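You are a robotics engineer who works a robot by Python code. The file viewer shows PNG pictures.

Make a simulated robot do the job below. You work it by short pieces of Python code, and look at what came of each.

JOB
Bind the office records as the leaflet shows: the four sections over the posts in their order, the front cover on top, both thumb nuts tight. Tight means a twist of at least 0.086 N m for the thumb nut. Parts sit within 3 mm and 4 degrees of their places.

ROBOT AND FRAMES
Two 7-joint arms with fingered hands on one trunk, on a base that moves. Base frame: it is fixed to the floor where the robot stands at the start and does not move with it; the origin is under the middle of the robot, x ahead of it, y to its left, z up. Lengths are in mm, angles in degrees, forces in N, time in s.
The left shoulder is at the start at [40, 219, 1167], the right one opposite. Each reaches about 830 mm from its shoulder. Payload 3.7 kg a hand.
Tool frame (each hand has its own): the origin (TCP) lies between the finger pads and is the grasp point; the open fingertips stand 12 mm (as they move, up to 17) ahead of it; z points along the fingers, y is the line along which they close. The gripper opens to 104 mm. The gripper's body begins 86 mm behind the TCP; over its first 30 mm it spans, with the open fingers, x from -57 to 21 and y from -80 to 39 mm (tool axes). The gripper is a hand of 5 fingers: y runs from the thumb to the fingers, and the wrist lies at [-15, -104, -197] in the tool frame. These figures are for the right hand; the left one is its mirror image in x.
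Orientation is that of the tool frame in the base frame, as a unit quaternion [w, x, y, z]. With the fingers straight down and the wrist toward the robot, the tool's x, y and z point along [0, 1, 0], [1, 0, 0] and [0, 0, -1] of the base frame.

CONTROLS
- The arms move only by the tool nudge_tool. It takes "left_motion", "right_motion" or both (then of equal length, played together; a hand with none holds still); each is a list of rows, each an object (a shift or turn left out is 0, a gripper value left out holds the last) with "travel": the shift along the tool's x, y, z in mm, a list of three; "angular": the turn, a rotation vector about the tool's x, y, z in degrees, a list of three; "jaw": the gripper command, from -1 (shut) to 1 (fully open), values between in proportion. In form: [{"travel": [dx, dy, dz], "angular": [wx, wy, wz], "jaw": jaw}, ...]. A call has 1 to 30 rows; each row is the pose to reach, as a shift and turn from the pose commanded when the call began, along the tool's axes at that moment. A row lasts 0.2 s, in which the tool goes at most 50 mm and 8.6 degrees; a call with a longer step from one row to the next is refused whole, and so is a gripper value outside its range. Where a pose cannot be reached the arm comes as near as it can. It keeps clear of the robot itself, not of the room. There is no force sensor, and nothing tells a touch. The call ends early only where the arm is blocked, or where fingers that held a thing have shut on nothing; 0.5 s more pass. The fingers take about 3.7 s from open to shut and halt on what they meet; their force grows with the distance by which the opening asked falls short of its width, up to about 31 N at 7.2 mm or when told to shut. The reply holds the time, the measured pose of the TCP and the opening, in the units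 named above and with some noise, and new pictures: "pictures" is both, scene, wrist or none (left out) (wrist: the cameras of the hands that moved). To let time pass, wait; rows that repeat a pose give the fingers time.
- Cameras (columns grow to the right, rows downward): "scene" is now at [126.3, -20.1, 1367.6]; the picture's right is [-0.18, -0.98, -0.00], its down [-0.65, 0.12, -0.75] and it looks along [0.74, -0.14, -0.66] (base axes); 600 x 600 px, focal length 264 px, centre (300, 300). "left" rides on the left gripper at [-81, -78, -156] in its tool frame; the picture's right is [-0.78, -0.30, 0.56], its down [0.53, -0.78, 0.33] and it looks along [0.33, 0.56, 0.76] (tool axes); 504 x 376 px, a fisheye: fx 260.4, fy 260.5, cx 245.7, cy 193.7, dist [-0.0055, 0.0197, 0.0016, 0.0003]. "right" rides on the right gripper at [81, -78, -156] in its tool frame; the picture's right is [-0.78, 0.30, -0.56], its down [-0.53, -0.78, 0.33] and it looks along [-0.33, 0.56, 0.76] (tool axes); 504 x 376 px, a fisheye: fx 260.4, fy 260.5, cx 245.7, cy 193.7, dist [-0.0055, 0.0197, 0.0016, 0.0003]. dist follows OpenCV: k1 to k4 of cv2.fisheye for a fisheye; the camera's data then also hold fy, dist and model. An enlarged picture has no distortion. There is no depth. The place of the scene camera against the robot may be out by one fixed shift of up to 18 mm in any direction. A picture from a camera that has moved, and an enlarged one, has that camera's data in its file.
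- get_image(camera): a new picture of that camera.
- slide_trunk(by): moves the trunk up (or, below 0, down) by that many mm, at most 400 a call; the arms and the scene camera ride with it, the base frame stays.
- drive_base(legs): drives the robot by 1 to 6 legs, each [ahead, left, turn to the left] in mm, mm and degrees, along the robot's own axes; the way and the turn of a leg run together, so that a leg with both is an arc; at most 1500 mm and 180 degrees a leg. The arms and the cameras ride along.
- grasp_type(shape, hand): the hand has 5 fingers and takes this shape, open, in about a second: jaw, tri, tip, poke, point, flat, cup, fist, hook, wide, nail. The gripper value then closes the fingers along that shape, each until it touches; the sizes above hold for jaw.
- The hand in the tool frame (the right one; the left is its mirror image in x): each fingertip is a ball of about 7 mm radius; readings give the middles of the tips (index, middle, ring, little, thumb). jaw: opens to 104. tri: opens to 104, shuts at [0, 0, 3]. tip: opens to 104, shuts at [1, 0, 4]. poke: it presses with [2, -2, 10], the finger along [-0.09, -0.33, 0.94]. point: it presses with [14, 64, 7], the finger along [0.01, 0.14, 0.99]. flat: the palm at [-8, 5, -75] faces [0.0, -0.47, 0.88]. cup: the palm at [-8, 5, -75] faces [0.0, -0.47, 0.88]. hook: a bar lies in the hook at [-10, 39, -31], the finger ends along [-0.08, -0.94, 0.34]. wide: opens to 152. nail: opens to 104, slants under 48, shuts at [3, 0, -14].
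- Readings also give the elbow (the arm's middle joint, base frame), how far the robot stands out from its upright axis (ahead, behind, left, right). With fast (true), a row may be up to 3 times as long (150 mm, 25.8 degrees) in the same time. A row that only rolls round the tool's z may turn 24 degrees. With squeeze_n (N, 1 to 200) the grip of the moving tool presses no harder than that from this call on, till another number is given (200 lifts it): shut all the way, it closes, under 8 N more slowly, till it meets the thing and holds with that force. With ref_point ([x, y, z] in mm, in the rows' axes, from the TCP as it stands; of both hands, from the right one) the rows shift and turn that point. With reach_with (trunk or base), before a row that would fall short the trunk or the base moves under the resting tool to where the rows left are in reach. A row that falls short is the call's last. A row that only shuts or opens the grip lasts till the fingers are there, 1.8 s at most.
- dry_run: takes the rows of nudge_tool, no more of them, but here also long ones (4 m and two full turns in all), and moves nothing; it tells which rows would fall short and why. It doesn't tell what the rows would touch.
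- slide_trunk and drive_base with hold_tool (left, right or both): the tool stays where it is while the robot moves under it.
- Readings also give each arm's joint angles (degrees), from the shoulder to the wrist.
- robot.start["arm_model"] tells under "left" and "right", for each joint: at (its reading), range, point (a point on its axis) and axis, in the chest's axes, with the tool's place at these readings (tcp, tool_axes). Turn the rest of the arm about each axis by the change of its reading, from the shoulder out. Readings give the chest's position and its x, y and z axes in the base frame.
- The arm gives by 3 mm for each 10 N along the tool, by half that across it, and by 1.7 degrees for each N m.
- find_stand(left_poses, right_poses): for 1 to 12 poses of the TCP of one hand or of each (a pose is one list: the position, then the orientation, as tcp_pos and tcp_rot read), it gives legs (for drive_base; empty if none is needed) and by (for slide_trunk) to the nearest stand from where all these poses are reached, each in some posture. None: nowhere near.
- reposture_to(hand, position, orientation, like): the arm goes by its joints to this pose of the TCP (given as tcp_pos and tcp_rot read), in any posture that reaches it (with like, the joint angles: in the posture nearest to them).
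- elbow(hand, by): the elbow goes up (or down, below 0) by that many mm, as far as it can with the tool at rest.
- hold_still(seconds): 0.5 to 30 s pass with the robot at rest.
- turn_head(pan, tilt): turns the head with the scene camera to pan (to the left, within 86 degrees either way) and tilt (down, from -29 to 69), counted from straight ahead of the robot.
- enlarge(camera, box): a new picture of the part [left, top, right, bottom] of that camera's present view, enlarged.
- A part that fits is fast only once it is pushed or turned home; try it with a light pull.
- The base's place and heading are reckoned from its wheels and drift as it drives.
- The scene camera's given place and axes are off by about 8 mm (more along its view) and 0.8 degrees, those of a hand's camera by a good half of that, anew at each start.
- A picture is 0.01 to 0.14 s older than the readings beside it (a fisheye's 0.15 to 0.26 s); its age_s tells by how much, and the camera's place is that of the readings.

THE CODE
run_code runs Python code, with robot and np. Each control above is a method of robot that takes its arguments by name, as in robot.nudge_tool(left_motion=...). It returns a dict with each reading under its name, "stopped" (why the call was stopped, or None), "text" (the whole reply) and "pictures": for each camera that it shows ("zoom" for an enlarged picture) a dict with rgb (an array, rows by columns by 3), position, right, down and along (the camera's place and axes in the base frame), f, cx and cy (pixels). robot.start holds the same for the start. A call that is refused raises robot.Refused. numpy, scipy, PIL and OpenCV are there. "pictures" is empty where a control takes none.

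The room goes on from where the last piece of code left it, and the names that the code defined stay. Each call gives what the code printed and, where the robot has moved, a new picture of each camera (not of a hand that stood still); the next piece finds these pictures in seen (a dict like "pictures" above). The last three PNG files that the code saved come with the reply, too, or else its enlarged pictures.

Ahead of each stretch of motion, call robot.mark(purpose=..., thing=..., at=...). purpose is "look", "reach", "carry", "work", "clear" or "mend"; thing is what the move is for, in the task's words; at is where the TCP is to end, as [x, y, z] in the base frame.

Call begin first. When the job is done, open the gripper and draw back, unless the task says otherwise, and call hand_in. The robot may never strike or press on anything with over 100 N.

Request:
begin()

```text
The code runs in /workdir/runs/start0.
time: 0.0
left_tcp_pos: [437.1, 153.0, 992.3]
left_tcp_rot: [0.0, 0.707, 0.708, -0.001]
left_grip_width: 103.6
left_shape: jaw
left_fingertips: [[-5.7, 58.8, 3.0], [10.6, 59.3, 4.2], [28.8, 60.7, 0.2], [42.8, 56.8, -18.7], [-0.1, -59.4, 1.9]]
left_joint angles: [75.8, 48.4, -68.4, 129.7, 53.1, -95.2, 73.0]
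left_elbow: [260.7, 446.5, 1117.8]
right_tcp_pos: [421.5, -282.9, 1091.3]
right_tcp_rot: [0.0, 0.708, 0.707, -0.001]
right_grip_width: 103.5
right_shape: jaw
right_fingertips: [[6.4, 58.6, 2.9], [-10.8, 58.6, 3.2], [-28.1, 58.1, -0.8], [-42.8, 56.9, -19.6], [-0.2, -58.4, 2.2]]
right_joint angles: [78.4, 69.4, -48.9, 126.5, 74.4, -94.6, 50.6]
right_elbow: [164.7, -510.5, 1156.3]
trunk travel left (down, up): [-404.0, 67.0]
robot x, y, heading: [-0.7, -1.3, -0.1]
stands out: [513.0, 341.0, 515.0, 586.0]
chest position: [1.9, -0.3, 1166.3]
chest axes: [[1.0, 0.0, -0.0016], [0.0, 1.0, 0.0006], [0.0016, -0.0006, 1.0]]
head pan, tilt: [-10.6, 41.0]
at 0 s; pictures: scene, right, left
```

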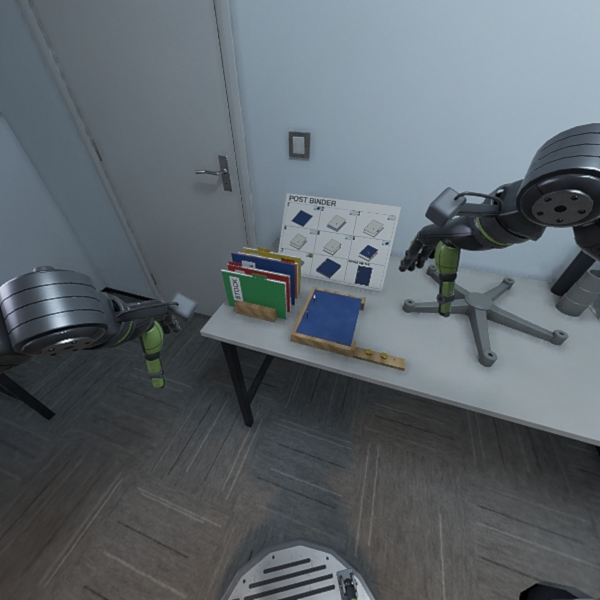

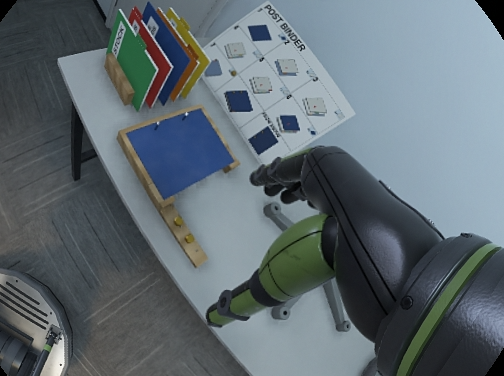

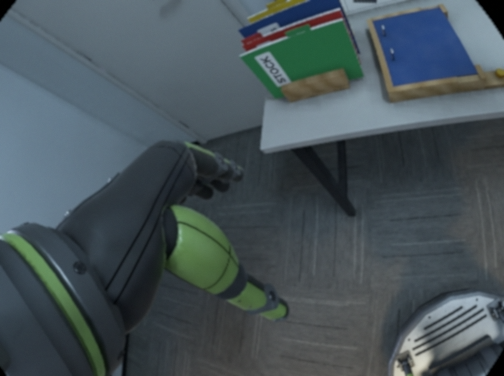

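```python
from PIL import Image
import json
print(robot.start.keys())
def save(p, name):
    Image.fromarray(np.asarray(p['rgb']).astype(np.uint8)).save(name)
Z={}
for n,b in [('leaf',[270,180,410,300]),('rack',[210,235,310,335]),('tray',[280,275,415,385])]:
    r=robot.enlarge(camera='scene',box=b)
    Z[n]=r['pictures']['zoom']
    save(Z[n],n+'.png')
    print({k:v for k,v in Z[n].items() if k!='rgb'}, Z[n]['rgb'].shape)
print(robot.start['arm_model'])
```

```text
dict_keys(['stopped', 'text', 'time', 'left_tcp_pos', 'left_tcp_rot', 'left_grip_width', 'left_shape', 'left_fingertips', 'left_joint angles', 'left_elbow', 'right_tcp_pos', 'right_tcp_rot', 'right_grip_width', 'right_shape', 'right_fingertips', 'right_joint angles', 'right_elbow', 'trunk travel left (down, up)', 'robot x, y, heading', 'stands out', 'chest position', 'chest axes', 'head pan, tilt', 'pictures', 'arm_model'])
{'position': array([ 126.3,  -20.1, 1367.6]), 'right': array([-1.833e-01, -9.831e-01, -3.000e-04]), 'down': array([-0.646 ,  0.1207, -0.7537]), 'along': array([ 0.741 , -0.138 , -0.6572]), 'f': 1133.5, 'cx': 128.6, 'cy': 557.1, 'age_s': 0.024} (600, 600, 3)
{'position': array([ 126.3,  -20.1, 1367.6]), 'right': array([-1.833e-01, -9.831e-01, -3.000e-04]), 'down': array([-0.646 ,  0.1207, -0.7537]), 'along': array([ 0.741 , -0.138 , -0.6572]), 'f': 1586.8, 'cx': 540.0, 'cy': 390.0, 'age_s': 0.024} (600, 600, 3)
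{'position': array([ 126.3,  -20.1, 1367.6]), 'right': array([-1.833e-01, -9.831e-01, -3.000e-04]), 'down': array([-0.646 ,  0.1207, -0.7537]), 'along': array([ 0.741 , -0.138 , -0.6572]), 'f': 1175.4, 'cx': 88.9, 'cy': 166.7, 'age_s': 0.024} (600, 600, 3)
{'left': {'at': [75.79, 48.41, -68.45, 129.65, 53.11, -95.15, 73.04], 'range': [[-66.0, 170.0], [-23.0, 147.0], [-147.0, 147.0], [2.0, 144.0], [-164.0, 164.0], [-115.0, 115.0], [-172.0, 172.0]], 'point': [[38.1, 151.3, 0.6], [38.1, 219.8, 0.5], [99.4, 291.0, -14.9], [257.6, 444.7, -47.2], [293.9, 359.1, -24.1], [329.3, 169.4, 25.2], [362.5, 169.4, -18.7]], 'axis': [[0.0, -1.0, 0.0006], [0.2438, 0.0005, 0.9698], [-0.6437, -0.7478, 0.1623], [0.0397, -0.2444, -0.9689], [-0.1776, 0.9525, -0.2475], [-0.7626, -0.2922, -0.5771], [-0.6036, 0.0004, 0.7973]], 'slides': [False, False, False, False, False, False, False], 'tcp': [434.1, 154.3, -171.8], 'tool_axes': [[-0.0001, 1.0, -0.0006], [1.0, 0.0001, 0.0022], [0.0022, -0.0006, -1.0]]}, 'right': {'at': [78.39, 69.42, -48.91, 126.51, 74.36, -94.6, 50.59], 'range': [[-66.0, 170.0], [-23.0, 147.0], [-147.0, 147.0], [2.0, 144.0], [-164.0, 164.0], [-115.0, 115.0], [-172.0, 172.0]], 'point': [[38.1, -150.0, 0.7], [38.1, -218.5, 0.8], [70.9, -307.6, -5.9], [163.8, -510.2, -11.3], [221.9, -449.9, 35.4], [312.7, -296.5, 124.1], [345.9, -296.6, 80.2]], 'axis': [[0.0, -1.0, 0.0006], [-0.1997, -0.0006, -0.9799], [0.3444, -0.9363, -0.0697], [-0.4524, -0.2305, 0.8615], [0.4563, 0.7702, 0.4457], [0.6159, -0.6348, 0.4665], [0.6036, -0.0003, -0.7973]], 'slides': [False, False, False, False, False, False, False], 'tcp': [417.6, -281.6, -72.9], 'tool_axes': [[0.0002, 1.0, -0.0003], [1.0, -0.0002, 0.0022], [0.0022, -0.0003, -1.0]]}}
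at 0 s; pictures: leaf.png, rack.png, tray.png
```

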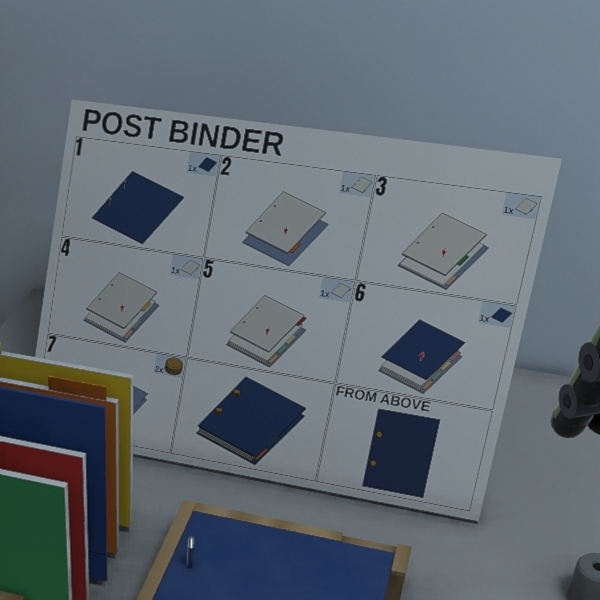

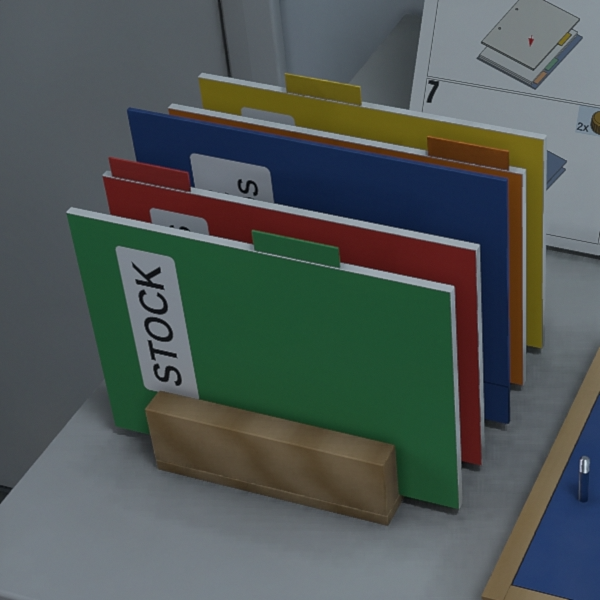

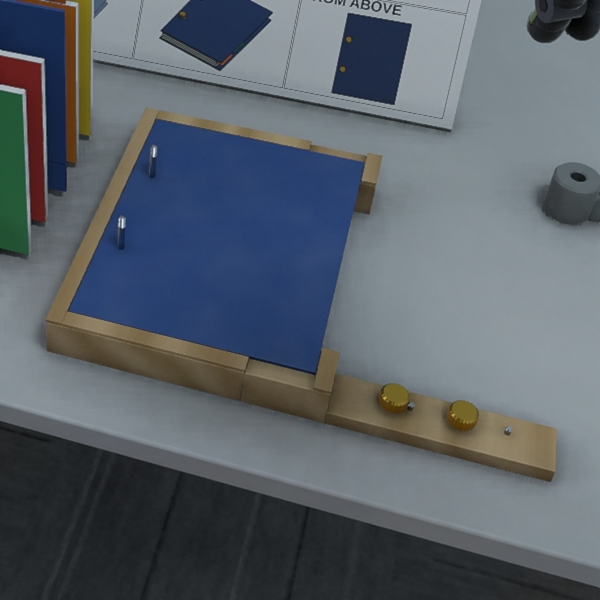

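```python
def zoom(cam,b,name=None):
    r=robot.enlarge(camera=cam,box=b)
    p=r['pictures']['zoom']
    if name: 
        Z[name]=p; save(p,name+'.png')
    return p
ims=[]
for b in [[320,207,355,242],[355,212,390,247],[282,226,317,261],[315,231,350,266]]:
    ims.append(zoom('scene',b)['rgb'])
Image.fromarray(np.vstack([np.hstack(ims[:2]),np.hstack(ims[2:])])).save('a.png')
ims=[]
for b in [[283,200,323,240],[350,236,390,276],[308,250,348,290],[345,255,385,295]]:
    ims.append(zoom('scene',b)['rgb'])
Image.fromarray(np.vstack([np.hstack(ims[:2]),np.hstack(ims[2:])])).save('b.png')
zoom('right',[195,10,355,170],'c');
```

```text
at 0 s; pictures: a.png, b.png, c.png
```

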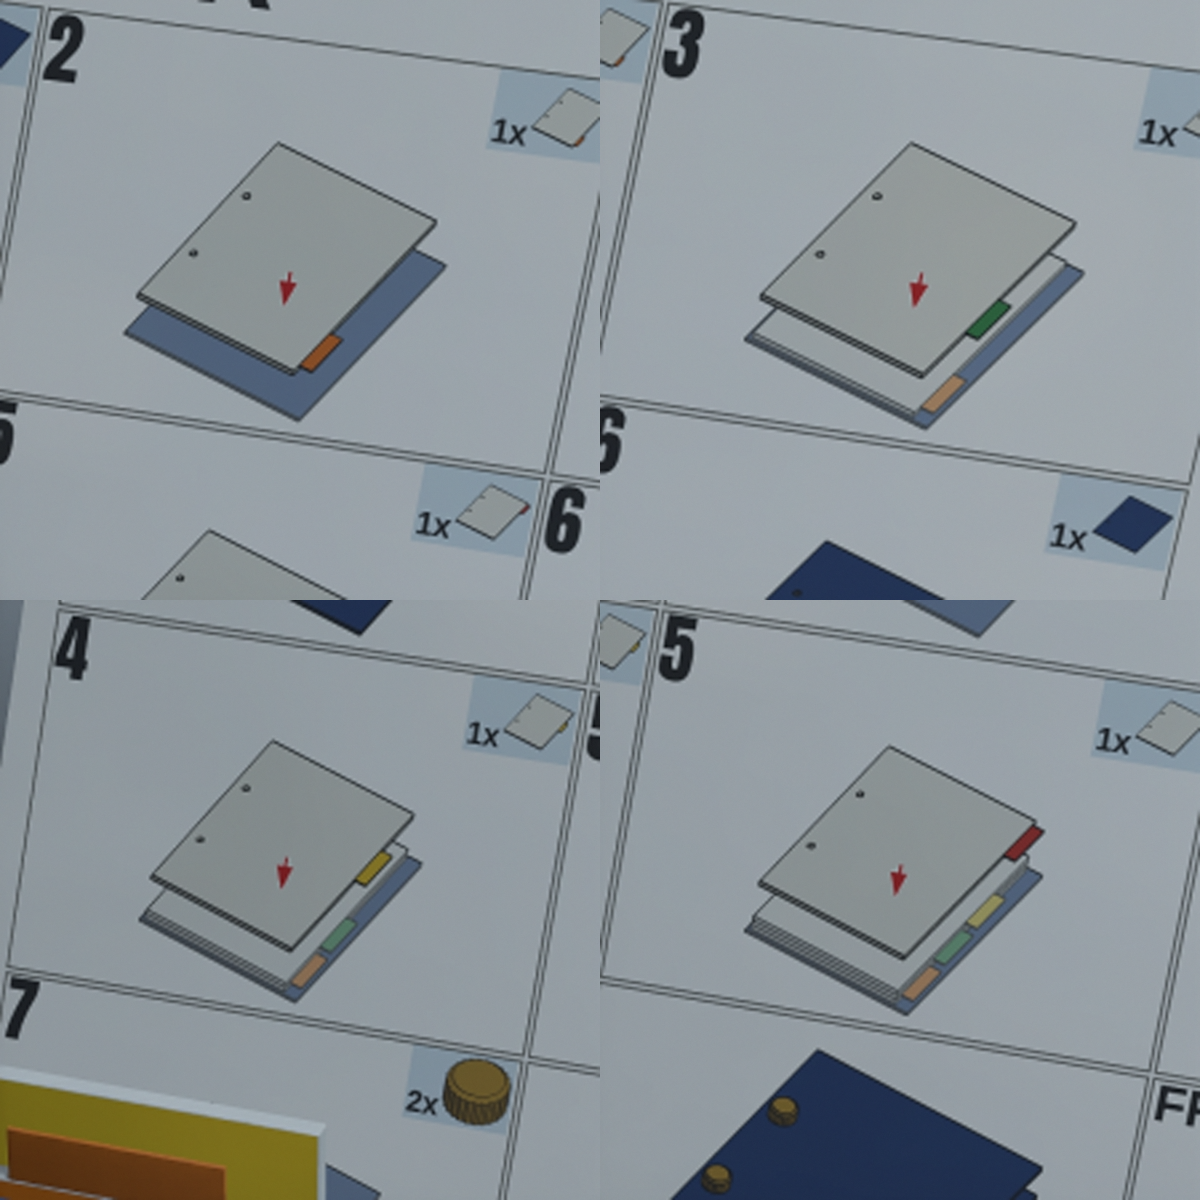

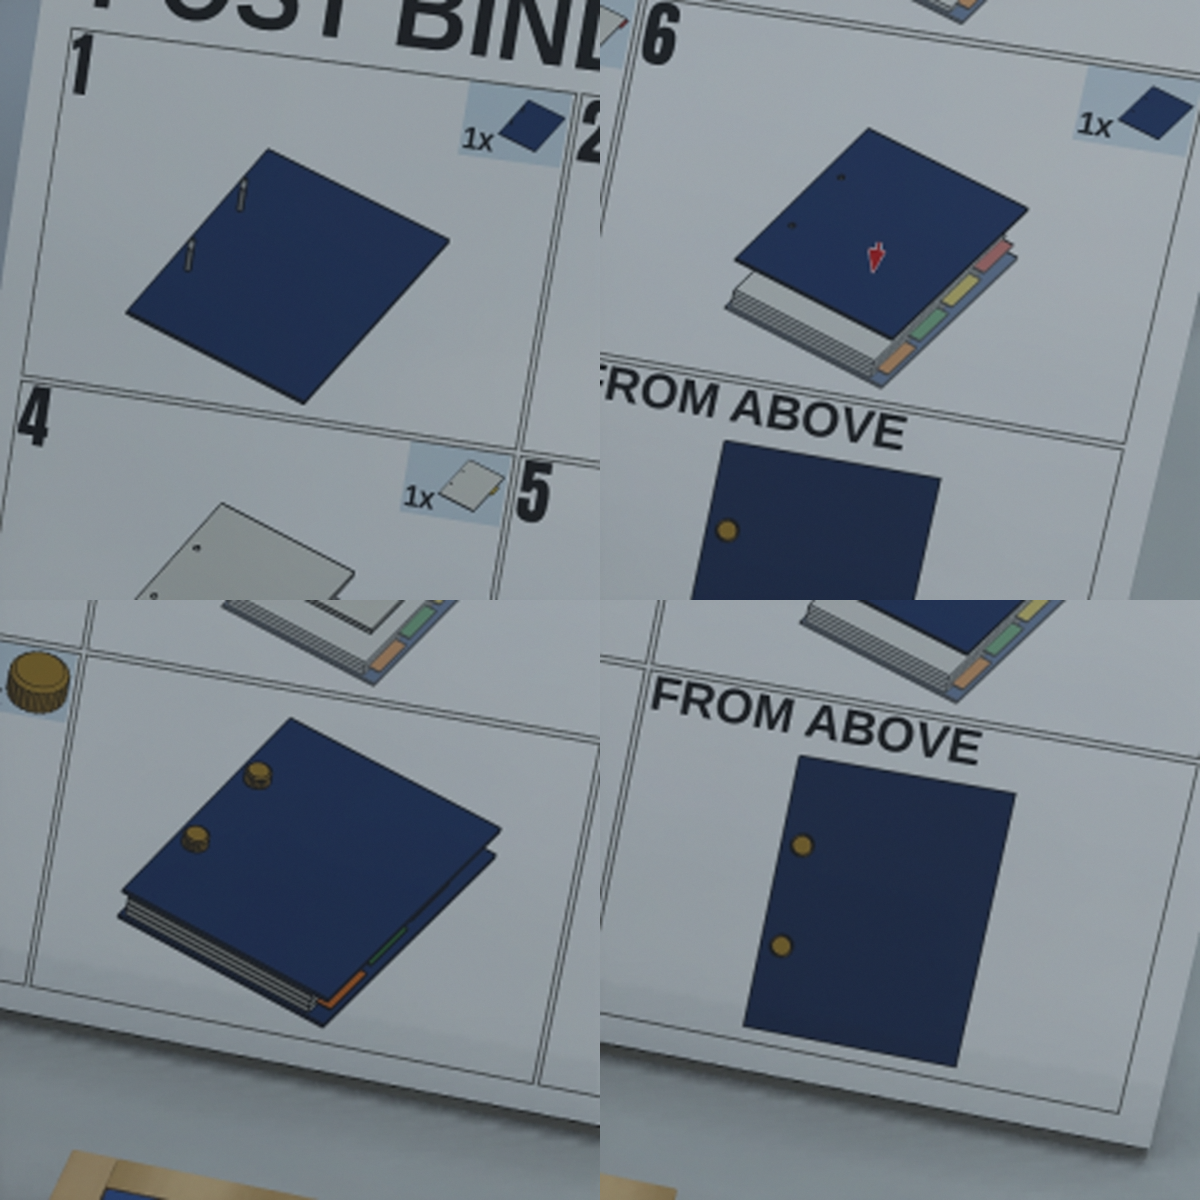

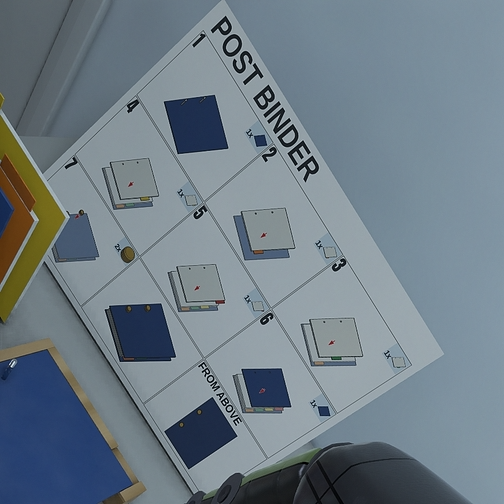

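```python
zoom('right',[100,0,220,120],'r_rack');
zoom('right',[110,90,250,230],'r_tray');
zoom('left',[235,0,375,140],'l_rack');
for n in ['r_rack','r_tray','l_rack']:
    print({k:v for k,v in Z[n].items() if k!='rgb'}, Z[n]['rgb'].shape)
print({k:v for k,v in robot.start['pictures']['right'].items() if k!='rgb'})
```

```text
{'position': array([ 345. , -199.3, 1245.6]), 'right': array([ 0.2954, -0.7771,  0.5557]), 'down': array([-0.7774, -0.5336, -0.333 ]), 'along': array([ 0.5552, -0.3337, -0.7618]), 'f': 663.6, 'cx': 548.0, 'cy': 697.4, 'age_s': 0.174} (504, 504, 3)
{'position': array([ 345. , -199.3, 1245.6]), 'right': array([ 0.2954, -0.7771,  0.5557]), 'down': array([-0.7774, -0.5336, -0.333 ]), 'along': array([ 0.5552, -0.3337, -0.7618]), 'f': 803.0, 'cx': 490.0, 'cy': 377.0, 'age_s': 0.174} (504, 504, 3)
{'position': array([ 360.2,   71.7, 1147.7]), 'right': array([-0.2958, -0.7761, -0.5569]), 'down': array([-0.7788,  0.5336, -0.3299]), 'along': array([ 0.5532,  0.3361, -0.7623]), 'f': 622.1, 'cx': 55.8, 'cy': 633.8, 'age_s': 0.26} (504, 504, 3)
{'position': array([ 345. , -199.3, 1245.6]), 'right': array([ 0.2954, -0.7771,  0.5557]), 'down': array([-0.7774, -0.5336, -0.333 ]), 'along': array([ 0.5552, -0.3337, -0.7618]), 'f': 260.4, 'cx': 245.7, 'cy': 193.7, 'fy': 260.5, 'dist': array([-0.0055,  0.0197,  0.0016,  0.0003]), 'model': 'fisheye', 'age_s': 0.174}
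at 0 s; pictures: r_rack.png, r_tray.png, l_rack.png
```

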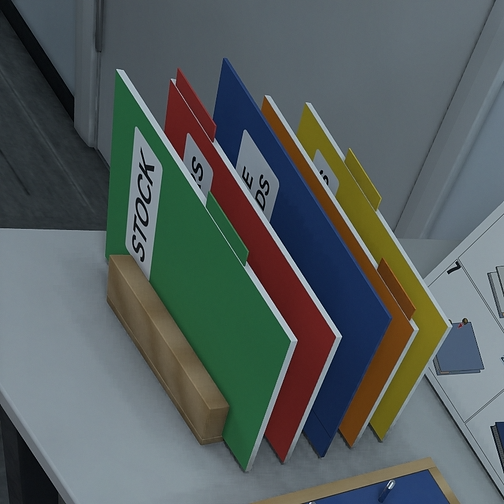

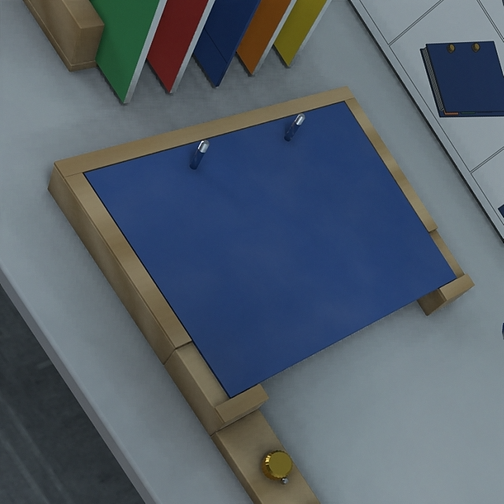

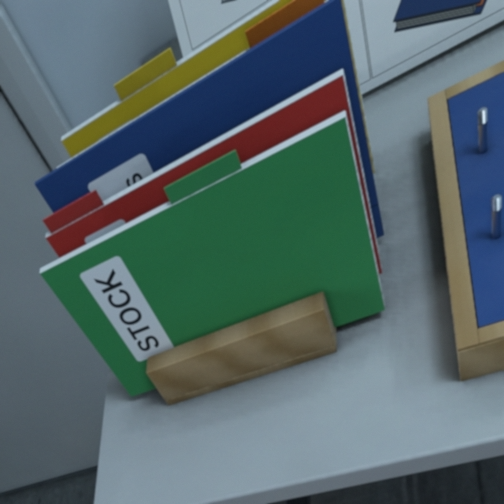

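```python
import cv2
from scipy.spatial.transform import Rotation as Rot
from scipy.optimize import least_squares
np.set_printoptions(precision=1,suppress=True,linewidth=150)
def camR(p): return np.array([p['right'],p['down'],p['along']]).T
def ray(p,u,v):
    if p.get('model')=='fisheye':
        K=np.array([[p['f'],0,p['cx']],[0,p['fy'],p['cy']],[0,0,1]])
        x,y=cv2.fisheye.undistortPoints(np.array([[[u,v]]],float),K,np.array(p['dist']))[0,0]
    else:
        x,y=(u-p['cx'])/p['f'],(v-p['cy'])/p['f']
    d=camR(p)@np.array([x,y,1.]); return np.array(p['position'],float),d/np.linalg.norm(d)
def proj(p,X):
    X=np.atleast_2d(np.array(X,float)); c=(X-p['position'])@camR(p)
    if p.get('model')=='fisheye':
        r=np.hypot(c[:,0],c[:,1]); th=np.arctan2(r,c[:,2]); k=p['dist']
        td=th*(1+k[0]*th**2+k[1]*th**4+k[2]*th**6+k[3]*th**8)
        return np.c_[p['cx']+p['f']*td*c[:,0]/r,p['cy']+p['fy']*td*c[:,1]/r]
    return np.c_[p['cx']+p['f']*c[:,0]/c[:,2],p['cy']+p['f']*c[:,1]/c[:,2]]
def tri(obs):
    A=np.zeros((3,3));b=np.zeros(3);rs=[ray(*o) for o in obs]
    for o,d in rs:
        M=np.eye(3)-np.outer(d,d);A+=M;b+=M@o
    X=np.linalg.solve(A,b)
    return X,[round(float(np.linalg.norm(np.cross(X-o,d))),1) for o,d in rs]
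def onz(p,u,v,z):
    o,d=ray(p,u,v);return o+d*(z-o[2])/d[2]
pts={
'g_TL':[('rack',68,211),('r_rack',118,70),('l_rack',41,272)],
'g_TR':[('rack',451,291),('r_rack',290,342),('l_rack',345,117)],
'g_BR':[('rack',458,508),('r_rack',246,471),('l_rack',382,310)],
'r_TR':[('rack',476,249),('r_rack',335,337),('l_rack',342,75)],
'r_TL':[('rack',104,176),('r_rack',170,80),('l_rack',47,238)],
'b_TL':[('rack',128,110),('r_rack',223,59),('l_rack',36,184)],
'b_TR':[('rack',506,181),('r_rack',388,321)],
'o_TL':[('rack',169,108),('r_rack',264,97)],
'o_TR':[('rack',522,174),('r_rack',413,330)],
'y_TL':[('rack',199,77),('r_rack',305,104),('l_rack',62,140)],
'y_TR':[('rack',543,139),('r_rack',447,328)],
'y_BR':[('rack',541,348),('r_rack',380,440)],
'post1':[('tray',122,218),('r_tray',205,143),('l_rack',497,198)],
'post2':[('tray',154,147),('r_tray',302,116),('l_rack',483,110)],
'post1b':[('tray',121,248),('r_tray',195,167),('l_rack',495,236)],
'post2b':[('tray',152,176),('r_tray',289,138),('l_rack',482,150)],
'tr_NL':[('tray',46,319),('r_tray',54,162),('l_rack',457,347)],
'tr_NLb':[('tray',48,350),('r_tray',48,188),('l_rack',461,379)],
'tr_FL':[('tray',147,108),('r_tray',347,86),('l_rack',429,98)],
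'tr_FR':[('tray',382,156),('r_tray',473,283)],
'bk_NR':[('tray',316,372),('r_tray',230,398)],
'bk_FR':[('tray',364,163),('r_tray',457,279)],
}
for k,o in pts.items():
    print(k,*tri([(Z[n],u,v) for n,u,v in o]))
```

```text
g_TL [823.8  92.9 898.2] [8.3, 3.5, 4.9]
g_TR [723.2 -87.9 897.6] [7.9, 3.7, 4.3]
g_BR [725.3 -87.  751. ] [5.9, 3.1, 3.2]
r_TR [ 755.1 -104.8  897.4] [7.8, 3.5, 4.3]
r_TL [853.2  76.1 898.2] [8.3, 3.6, 4.9]
b_TL [887.4  61.1 915.9] [8.4, 3.9, 4.8]
b_TR [ 775.1 -125.8  924.3] [6.1, 6.1]
o_TL [912.   41.2 903.1] [6.2, 6.2]
o_TR [ 806.2 -138.9  907.8] [5.1, 5.1]
y_TL [948.   24.9 897.9] [8.3, 4.1, 4.4]
y_TR [ 837.7 -155.9  907. ] [5.6, 5.6]
y_BR [ 833.  -154.3  768.4] [4.2, 4.2]
post1 [ 694.  -148.9  805.2] [6.3, 2.6, 3.9]
post2 [ 764.  -187.2  804.8] [6.6, 2.6, 4.1]
post1b [ 697.  -149.5  774.2] [5.5, 2.8, 3.1]
post2b [ 766.7 -187.6  774.9] [5.8, 2.5, 3.4]
tr_NL [637.8 -86.9 778.2] [5.2, 3.3, 2.6]
tr_NLb [637.8 -87.3 747.3] [4.8, 2.7, 2.7]
tr_FL [ 845.8 -201.1  776.1] [6.5, 2.3, 4.2]
tr_FR [ 725.2 -349.6  810.7] [1.3, 1.3]
bk_NR [ 554.3 -243.5  795.9] [1.8, 1.8]
bk_FR [ 727.7 -339.1  802.4] [2.6, 2.6]
at 0 s; pictures: none, as the robot has not moved
```

```python
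S0=robot.start['pictures']['scene']
for uv in [(201,332),(400,385),(599,437),(560,281)]:
    print(uv,onz(S0,*uv,748))
print('leg',onz(S0,249,426,0))
print('base',onz(S0,295,541,250),onz(S0,295,541,300))
print('chair base',[onz(S0,*uv,760) for uv in [(408,305),(487,360),(560,337),(432,270),(510,283)]])
print('leaflet',onz(S0,382,291,748))
zoom('scene',[385,180,535,330],'hand_r');
zoom('scene',[90,280,210,400],'hand_l');
zoom('scene',[345,330,415,400],'nuts');
```

```text
(201, 332) [732.  182.4 748. ]
(400, 385) [ 446.  -344.5  748. ]
(599, 437) [ 244.1 -721.8  748. ]
(560, 281) [  749.9 -1163.1   748. ]
leg [757.  126.7   0. ]
base [255.9 -27.9 250. ] [250.1 -27.6 300. ]
chair base [array([ 718. , -506.1,  760. ]), array([ 467.3, -611. ,  760. ]), array([ 501. , -886.2,  760. ]), array([ 894.3, -702.5,  760. ]), array([ 761.8, -944.3,  760. ])]
leaflet [ 819.  -458.5  748. ]
at 0 s; pictures: hand_r.png, hand_l.png, nuts.png
```

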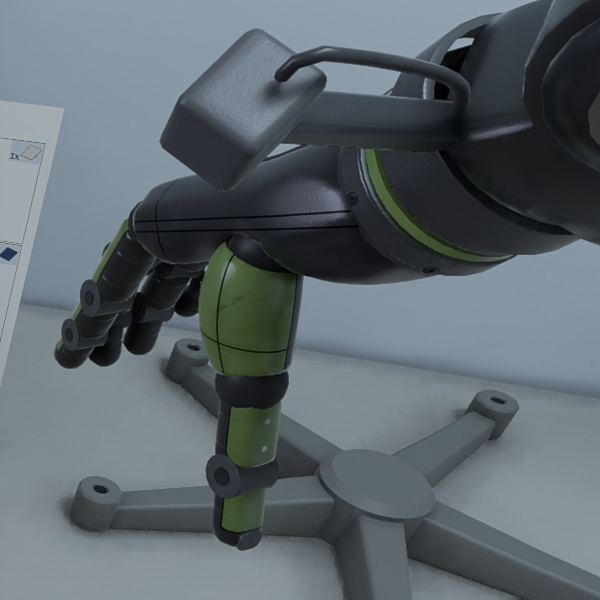

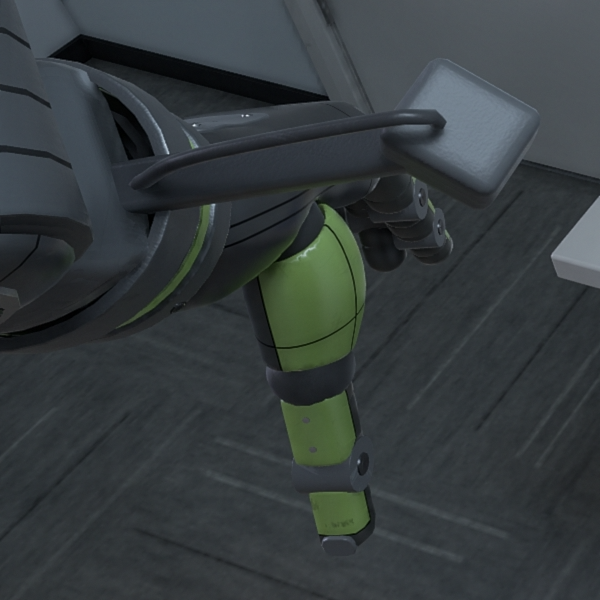

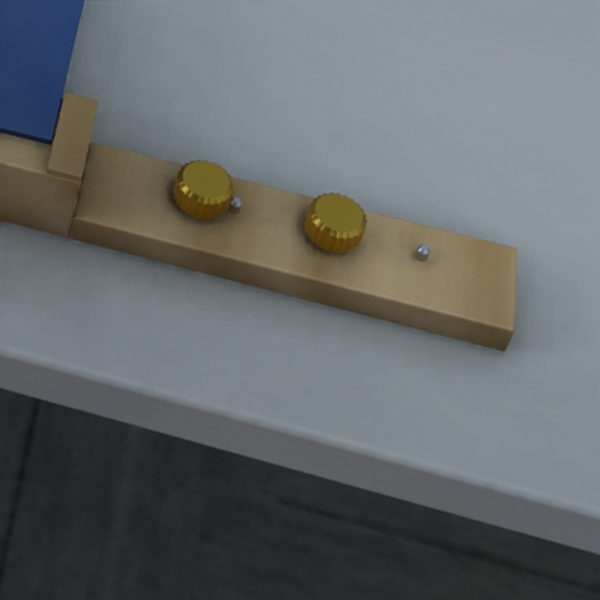

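```python
AM=robot.start['arm_model']
def q2R(q): return Rot.from_quat([q[1],q[2],q[3],q[0]]).as_matrix()
def R2q(R):
    q=Rot.from_matrix(R).as_quat(); return [float(q[3]),float(q[0]),float(q[1]),float(q[2])]
def rv(ax,deg):
    ax=np.array(ax,float); ax=ax/np.linalg.norm(ax); a=np.radians(deg)
    K=np.array([[0,-ax[2],ax[1]],[ax[2],0,-ax[0]],[-ax[1],ax[0],0]])
    return np.eye(3)+np.sin(a)*K+(1-np.cos(a))*K@K
def fk(h,q,full=False):
    m=AM[h];R=np.eye(3);t=np.zeros(3);P=[];A=[]
    for i in range(7):
        p=np.array(m['point'][i]);Ri=rv(m['axis'][i],q[i]-m['at'][i])
        P.append(R@p+t);A.append(R@np.array(m['axis'][i]))
        t=t+R@(p-Ri@p);R=R@Ri
    pos=R@np.array(m['tcp'])+t;Rt=R@np.array(m['tool_axes']).T
    return (pos,Rt,np.array(P),np.array(A)) if full else (pos,Rt)
def ik(h,pos,R,q0,it=60,wn=0.15):
    rg=np.array(AM[h]['range']);q=np.array(q0,float);mid=rg.mean(1);hw=(rg[:,1]-rg[:,0])/2
    for k in range(it):
        p,Rt,P,A=fk(h,q,True)
        e=np.r_[(pos-p)/300,Rot.from_matrix(R@Rt.T).as_rotvec()]
        J=np.vstack([np.cross(A,p-P).T/300,A.T])
        Ji=J.T@np.linalg.inv(J@J.T+1e-3*np.eye(6))
        g=-((q-mid)/hw)**5
        dq=Ji@e+(np.eye(7)-Ji@J)@g*(wn if k<it-10 else 0)
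        dq*=min(1,0.3/max(1e-9,np.abs(dq).max()))
        q=np.clip(q+np.degrees(dq),rg[:,0],rg[:,1])
    p,Rt=fk(h,q)
    err=np.linalg.norm(pos-p)+np.degrees(np.linalg.norm(Rot.from_matrix(R@Rt.T).as_rotvec()))*3
    return q,err,np.minimum(q-rg[:,0],rg[:,1]-q).min()
TH=-28.5
RT=rv([0,0,1],TH)
Rdown=np.array([[0,1,0],[1,0,0],[0,0,-1.]]).T
Rflat=np.array([[1,0,0],[0,0,-1],[0,1,0.]]).T
def Rplace(t): return rv([1,0,0],-t)@Rflat
poses={'gG':([680,370,880],Rdown),'gY':([822,370,880],Rdown),'lY':([822,300,1000],Rdown),'lG':([680,300,1000],Rdown),
 'p25':([722,85,870],Rplace(25)),'p10':([722,80,810],Rplace(10)),'p0':([722,80,815],Rplace(0)),'pout':([722,30,810],Rplace(10)),
 'nut':([615,-20,775],Rdown),'n+60':([762,200,810],rv([0,0,1],90)@Rdown),'n-30':([682,200,810],rv([0,0,1],-30)@Rdown)}
q0=robot.start['right_joint angles']
for st in [(200,330,0),(200,400,0),(200,450,0),(200,300,15),(200,350,28),(250,380,15),(150,300,28)]:
    Rb=rv([0,0,1],st[2]);o=np.array([st[0],st[1],1166])
    print(st)
    for k,(p,R) in poses.items():
        q,e,m=ik('right',Rb.T@(np.array(p)-o),Rb.T@R,q0)
        print('  ',k,q,round(e,1),round(m))
```

```text
(200, 330, 0)
   gG [ 75.   12.3 -89.9  99.4  38.1 -87.8  88.1] 0.0 27
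   gY [ 72.9   2.2 -78.1  61.4  37.6 -72.1  62. ] 0.0 25
   lY [ 86.9  15.  -79.2  74.2  53.  -79.1  59.1] 0.0 36
   lG [ 97.1  25.1 -92.3 110.6  59.4 -85.9  87.2] 0.0 29
   p25 [ 58.4  51.3 -61.   74.6  97.6 -79.7 105.7] 0.0 35
   p10 [ 46.   43.6 -48.4  55.9 104.3 -79.9  85.4] 0.0 35
   p0 [ 44.3  39.4 -41.6  46.  108.6 -85.6  77.1] 0.0 29
   pout [ 48.8  43.9 -48.2  45.4 105.4 -85.   76.9] 0.0 30
   nut [ 33.9  76.6 -66.6 114.2  29.9 -42.5  61.4] 0.0 30
   n+60 [ 61.1  24.4 -60.5  53.8  94.7 -73.8 -72.8] 0.0 41
   n-30 [ 60.3  31.2 -84.  105.5  27.1 -96.  102.4] 0.0 19
(200, 400, 0)
   gG [ 72.1  24.8 -86.6 108.4  36.6 -86.7  83.7] 0.0 28
   gY [ 70.8  13.7 -75.6  71.9  38.1 -72.5  59.4] 0.0 37
   lY [ 85.   25.4 -76.5  80.6  53.9 -78.3  54.4] 0.0 37
   lG [ 93.2  38.  -87.8 116.8  57.9 -85.4  79.6] 0.0 27
   p25 [ 59.3  54.2 -60.6  65.  100.7 -83.3  94.3] 0.0 32
   p10 [ 50.5  43.4 -48.2  39.7 105.2 -87.3  73. ] 0.0 28
   p0 [ 54.4  35.6 -41.5  18.7 104.3 -96.2  60.7] 0.0 17
   pout [ 61.8  34.9 -46.    7.5  96.3 -95.3  54.2] 1.2 6
   nut [ 34.8  82.7 -68.5 106.2  40.6 -30.3  50.7] 0.0 38
   n+60 [ 60.9  29.9 -58.5  50.6  97.5 -77.8 -80.6] 0.0 37
   n-30 [ 55.5  42.4 -77.8 109.5  25.8 -90.8  95.7] 0.0 24
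(200, 450, 0)
   gG [ 69.   33.6 -82.9 113.1  36.  -84.8  78.9] 0.0 30
   gY [ 69.3  21.1 -73.5  76.8  39.2 -71.6  56.2] 0.0 43
   lY [ 83.4  32.1 -74.   83.1  54.9 -77.2  49.8] 0.0 38
   lG [ 89.1  47.  -82.9 119.4  57.5 -84.4  72.4] 0.0 25
   p25 [ 61.1  54.4 -60.7  55.1 101.7 -86.8  85.2] 0.0 28
   p10 [ 61.8  34.9 -46.    7.5  96.3 -95.3  54.2] 1.2 6
   p0 [ 51.9  40.9 -37.5  23.4 102.8 -98.1  61.5] 28.0 17
   pout [ 55.   44.2 -41.5  23.4  97.1 -96.   60.3] 34.2 19
   nut [ 35.2  85.1 -69.5  98.8  54.8 -23.2  35.7] 0.0 45
   n+60 [ 61.5  32.4 -57.1  45.4  99.  -81.2 -87.4] 0.0 34
   n-30 [ 52.   49.8 -73.3 110.5  26.1 -85.6  90.9] 0.0 29
(200, 300, 15)
   gG [ 76.6  24.6 -91.7 108.   39.7 -92.9  99. ] 0.0 22
   gY [ 71.2  19.9 -76.9  76.7  36.5 -79.4  72.2] 0.0 36
   lY [ 88.   33.3 -81.5  88.8  53.5 -84.3  69.8] 0.0 31
   lG [100.7  38.  -96.1 120.2  60.9 -90.9  97.5] 0.0 24
   p25 [ 43.3  74.6 -54.8  91.4 104.8 -67.9 111.7] 0.0 47
   p10 [ 23.4  65.4 -38.8  75.4 116.4 -66.2  89.5] 0.0 48
   p0 [ 17.   58.7 -25.9  68.1 119.  -73.9  82.2] 0.0 41
   pout [ 22.   66.8 -36.3  67.9 119.4 -71.5  81.8] 0.0 43
   nut [ 30.5  93.7 -79.1 124.4   8.5 -40.   95.4] 0.0 20
   n+60 [ 51.6  46.4 -56.5  74.7  96.6 -66.3 -61.3] 0.0 49
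   n-30 [  57.7   44.6  -83.4  115.5   29.  -101.1  113.8] 0.0 14
(200, 350, 28)
   gG [ 69.9  50.4 -86.4 126.2  36.7 -96.5 102.2] 0.0 18
   gY [ 65.8  48.  -73.2  97.9  38.  -81.8  78. ] 0.0 33
   lY [ 82.8  61.5 -75.2 106.4  54.1 -86.9  70.4] 0.0 28
   lG [ 93.6  66.5 -86.8 136.3  58.9 -97.6  94.3] 0.0 8
   p25 [ 54.4 100.2 -84.1  93.  127.7 -55.2  92.1] 0.0 36
   p10 [ 33.   90.  -80.8  74.8 161.9 -55.1  58.1] 0.0 2
   p0 [-15.8  82.1 -26.8  66.3 162.6 -65.9  54.7] 0.0 1
   pout [ 27.4  89.2 -78.5  64.5 164.  -63.4  51.6] 14.5 0
   nut [  61.4  114.9 -121.   121.2   -9.7  -25.7  110. ] 0.0 23
   n+60 [ 35.6  73.6 -51.6  85.5 113.1 -56.1 -68.9] 0.0 51
   n-30 [ 40.1  70.5 -70.5 128.6  27.3 -95.7 118.2] 0.0 15
(250, 380, 15)
   gG [ 74.1  38.6 -92.7 127.8  36.6 -97.1 103.4] 0.0 16
   gY [ 68.7  36.8 -78.2 100.   37.1 -83.1  77.9] 0.0 32
   lY [ 87.3  50.1 -80.9 108.3  55.4 -85.9  72.2] 0.0 29
   lG [ 99.9  54.3 -93.4 138.   60.8 -94.1  97.4] 0.0 6
   p25 [ 41.   89.6 -63.1  94.  118.3 -61.6  96.6] 0.0 46
   p10 [ 14.6  78.7 -43.9  75.9 134.8 -63.2  73. ] 0.0 29
   p0 [  3.2  69.1 -22.9  67.3 132.5 -75.1  69.6] 0.0 32
   pout [ 13.4  77.9 -41.5  65.5 136.3 -71.   66.2] 0.0 28
   nut [  46.7  106.1 -104.3  121.5   -8.6  -24.8  106.5] 0.0 23
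   n+60 [ 42.6  62.  -53.8  87.2 103.7 -63.1 -65.8] 0.0 52
   n-30 [ 44.1  60.6 -75.  130.   23.  -99.  112. ] 0.0 14
(150, 300, 28)
   gG [ 72.   42.  -84.9 110.7  38.3 -92.3  96.2] 0.0 23
   gY [ 68.4  36.1 -71.6  78.8  37.4 -78.2  70.8] 0.0 37
   lY [ 84.1  49.6 -75.8  89.7  52.2 -84.6  66. ] 0.0 30
   lG [ 94.8  56.3 -89.6 121.9  57.7 -94.1  91.5] 0.0 21
   p25 [ 41.8  89.7 -64.1  86.9 120.9 -58.9 101.3] 0.0 43
   p10 [  8.8  78.1 -36.8  69.7 137.9 -60.2  77. ] 0.0 26
   p0 [ -1.1  66.  -11.7  61.5 129.9 -73.2  74.9] 0.0 34
   pout [  6.8  78.4 -35.6  60.8 141.5 -66.9  69.5] 0.0 23
   nut [ 40.8 103.8 -97.  120.7  -0.1 -33.4 111.4] 0.0 23
   n+60 [ 43.9  59.7 -49.2  72.1 103.7 -64.4 -66.3] 0.0 51
   n-30 [ 50.5  60.2 -74.6 116.3  30.7 -96.6 114.1] 0.0 18
at 0 s; pictures: none, as the robot has not moved
```

```python
def T2B(p): return RT@np.array(p,float)
def B2T(p): return RT.T@np.array(p,float)
robot.mark(purpose='reach',thing='orange section',at=[float(x) for x in T2B([676,118,1091])])
r=robot.drive_base(legs=[[317,255,-20.5]])
print(r['text'])
```

```text
time: 3.1
left_tcp_pos: [817.7, 182.7, 992.7]
left_tcp_rot: [-0.001, 0.822, 0.569, -0.001]
left_grip_width: 103.6
left_shape: jaw
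left_fingertips: [[-5.7, 58.8, 3.0], [10.6, 59.3, 4.2], [28.8, 60.7, 0.2], [42.8, 56.8, -18.7], [-0.1, -59.4, 1.9]]
left_joint angles: [75.8, 48.3, -68.5, 129.6, 53.2, -95.2, 73.1]
left_elbow: [754.0, 518.4, 1123.6]
right_tcp_pos: [649.4, -219.0, 1090.8]
right_tcp_rot: [-0.001, 0.821, 0.57, 0.0]
right_grip_width: 103.5
right_shape: jaw
right_fingertips: [[6.4, 58.6, 2.9], [-10.8, 58.6, 3.2], [-28.1, 58.1, -0.8], [-42.8, 56.9, -19.6], [-0.2, -58.4, 2.2]]
right_joint angles: [78.4, 69.4, -48.9, 126.5, 74.4, -94.6, 50.6]
right_elbow: [331.2, -339.8, 1153.2]
trunk travel left (down, up): [-404.0, 67.0]
robot x, y, heading: [354.6, 195.3, -20.6]
stands out: [514.0, 341.0, 514.0, 586.0]
chest position: [355.5, 192.8, 1167.2]
chest axes: [[0.9364, -0.3508, -0.0018], [0.3508, 0.9364, 0.0005], [0.0015, -0.001, 1.0]]
head pan, tilt: [-10.6, 41.0]
at 3 s; pictures: scene, right, left
```

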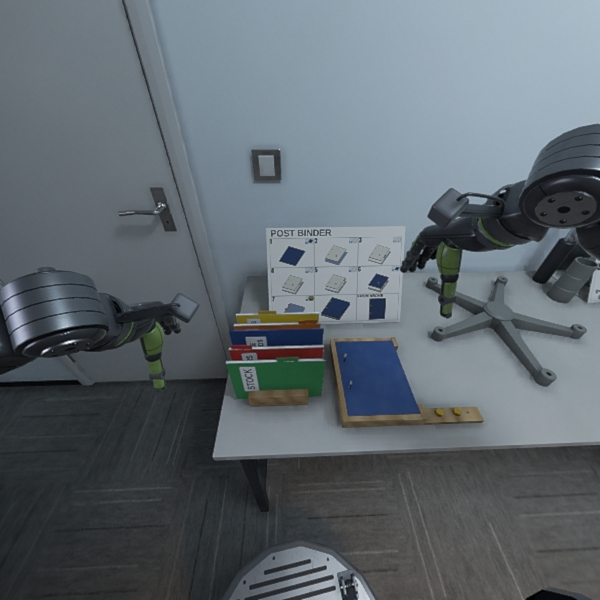

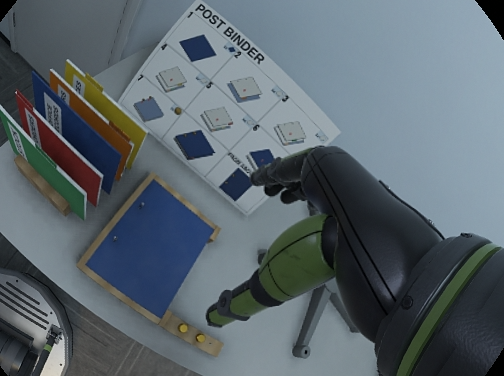

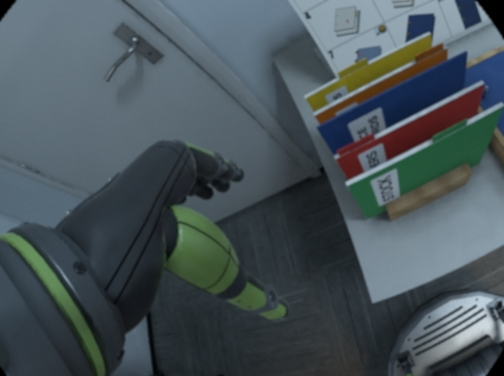

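```python
def toT(p):
    q=dict(p)
    for k in ['position','right','down','along']: q[k]=RT.T@np.array(p[k],float)
    return q
def poseT(r,h): return B2T(r[h+'_tcp_pos']),RT.T@q2R(r[h+'_tcp_rot'])
def zoom(cam,b,name=None,sv=True):
    r=robot.enlarge(camera=cam,box=[int(round(x)) for x in b])
    p=toT(r['pictures']['zoom']);p['cam']=cam
    if name:
        Z[name]=p
        if sv: save(p,name+'.png')
    return p
r=robot.enlarge(camera='scene',box=[220,300,330,410]);print(r.keys())
for i in range(4):
    r=robot.get_image(camera='right');p=r['pictures']['right']
    print(p['position'],p['along']*1000, r.get('right_tcp_pos'),r.get('right_tcp_rot'))
for i in range(3):
    r=robot.get_image(camera='scene');p=r['pictures']['scene']
    print(p['position'],p['along']*1000)
zoom('scene',[222,305,327,410],'s1_rack');
zoom('right',[0,55,170,225],'r1_rack');
zoom('left',[300,25,504,229],'l1_rack');
```

```text
dict_keys(['stopped', 'text', '5.45 times; it has an f, cx and cy of its own', 'pictures'])
[ 606.1 -114.4 1246.9] [ 401.7 -506.9 -762.7] None None
[ 606.1 -114.4 1246.9] [ 401.7 -506.9 -762.7] None None
[ 606.1 -114.4 1246.9] [ 401.7 -506.9 -762.7] None None
[ 606.1 -114.4 1246.9] [ 401.7 -506.9 -762.7] None None
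[ 465.5  130.7 1367.6] [ 645.4 -389.2 -657.3]
[ 465.5  130.7 1367.6] [ 645.4 -389.2 -657.3]
[ 465.5  130.7 1367.6] [ 645.4 -389.2 -657.3]
at 3 s; pictures: s1_rack.png, r1_rack.png, l1_rack.png
```

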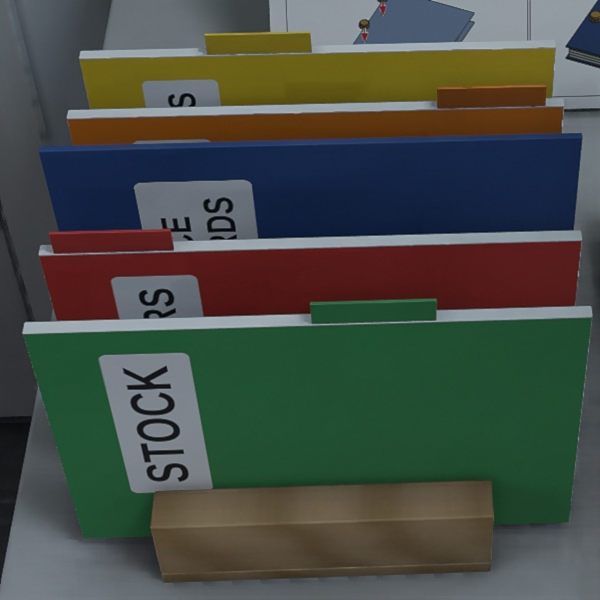

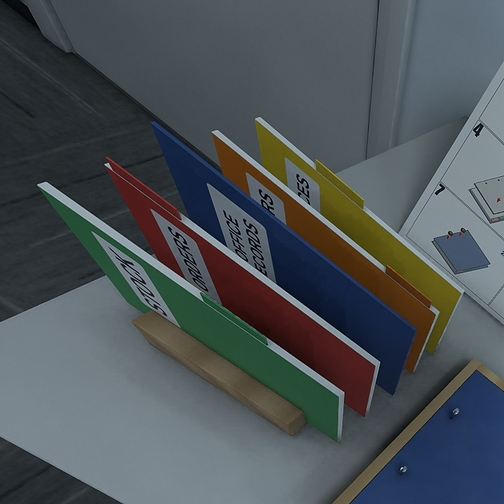

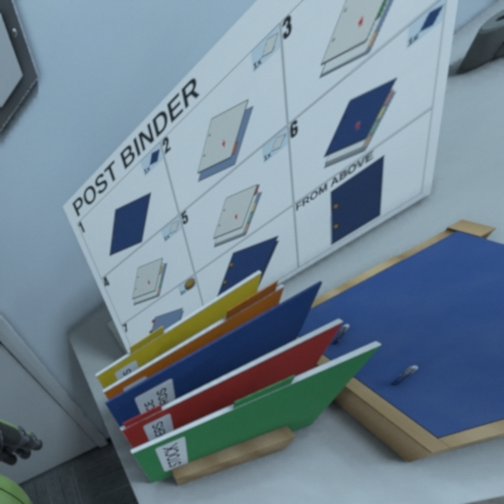

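```python
import time
def raw(cam):
    p=toT(robot.get_image(camera=cam)['pictures'][cam]);p['cam']=cam;return p
def view(cam,X,span,name=None,size=(900,900),up=(0,0,1),sv=True,gain=1.0):
    p0=raw(cam);o=p0['position'];a=np.array(X,float)-o;D=np.linalg.norm(a);a/=D
    rt=np.cross(a,up);rt/=np.linalg.norm(rt);dn=np.cross(a,rt)
    W,H=size
    v={'position':o,'right':rt,'down':dn,'along':a,'f':W*D/span,'cx':W/2,'cy':H/2,'cam':cam}
    U,_,Vt=np.linalg.svd(camR(p0));v['R0']=U@Vt
    for k,i in zip(['right','down','along'],range(3)): p0[k]=v['R0'][:,i]
    uu,vv=np.meshgrid(np.arange(W)+.5,np.arange(H)+.5)
    P=o+1000*(np.c_[(uu.ravel()-W/2)/v['f'],(vv.ravel()-H/2)/v['f'],np.ones(W*H)]@camR(v).T)
    px=proj(p0,P);h0,w0=p0['rgb'].shape[:2]
    ok=(px[:,0]>=0)&(px[:,0]<w0)&(px[:,1]>=0)&(px[:,1]<h0)
    out=np.zeros((H*W,3),np.uint8);best=np.full(H*W,1e9)
    if ok.any():
        lo=px[ok].min(0)-2;hi=px[ok].max(0)+2
        mag=min(6,max(2,v['f']/p0['f']*1.2));t=int(w0/mag)
        if cam!='scene': t=int(t*0.7)
        n=np.ceil((hi-lo)/(t-4)).astype(int)
        for i in range(n[0]):
            for j in range(n[1]):
                c=lo+(hi-lo)*(np.array([i,j])+.5)/n
                if not (ok&(np.abs(px-c).max(1)<t/2)).any(): continue
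                l=int(np.clip(c[0]-t/2,0,w0-t));tp=int(np.clip(c[1]-t/2,0,h0-t))
                try: z=zoom(cam,[l,tp,l+t,tp+t])
                except robot.Refused as e: continue
                for k in ['right','down','along']: z[k]=p0[k]
                m=proj(z,P)-.5;hz,wz=z['rgb'].shape[:2]
                im=cv2.remap(z['rgb'],m[:,0].reshape(H,W).astype('f4'),m[:,1].reshape(H,W).astype('f4'),cv2.INTER_CUBIC,borderMode=cv2.BORDER_REPLICATE).reshape(-1,3)
                d=np.abs(px-c).max(1);g=(m[:,0]>=0)&(m[:,0]<=wz-1)&(m[:,1]>=0)&(m[:,1]<=hz-1)&(d<best)
                out[g]=im[g];best[g]=d[g]
    v['rgb']=np.clip(out.reshape(H,W,3)*float(gain),0,255).astype(np.uint8)
    if name:
        Z[name]=v
        if sv: save(v,name+'.png')
    return v
t0=time.time()
view('scene',[750,260,800],560,'s1',size=(1200,900),gain=1.4)
view('right',[750,260,800],600,'r1',size=(1200,900),up=(1,0,1),gain=1.3)
view('left',[750,320,830],520,'l1',size=(1200,900),gain=1.1)
print(time.time()-t0)
```

```text
50.77392387390137
at 3 s; pictures: s1.png, r1.png, l1.png
```

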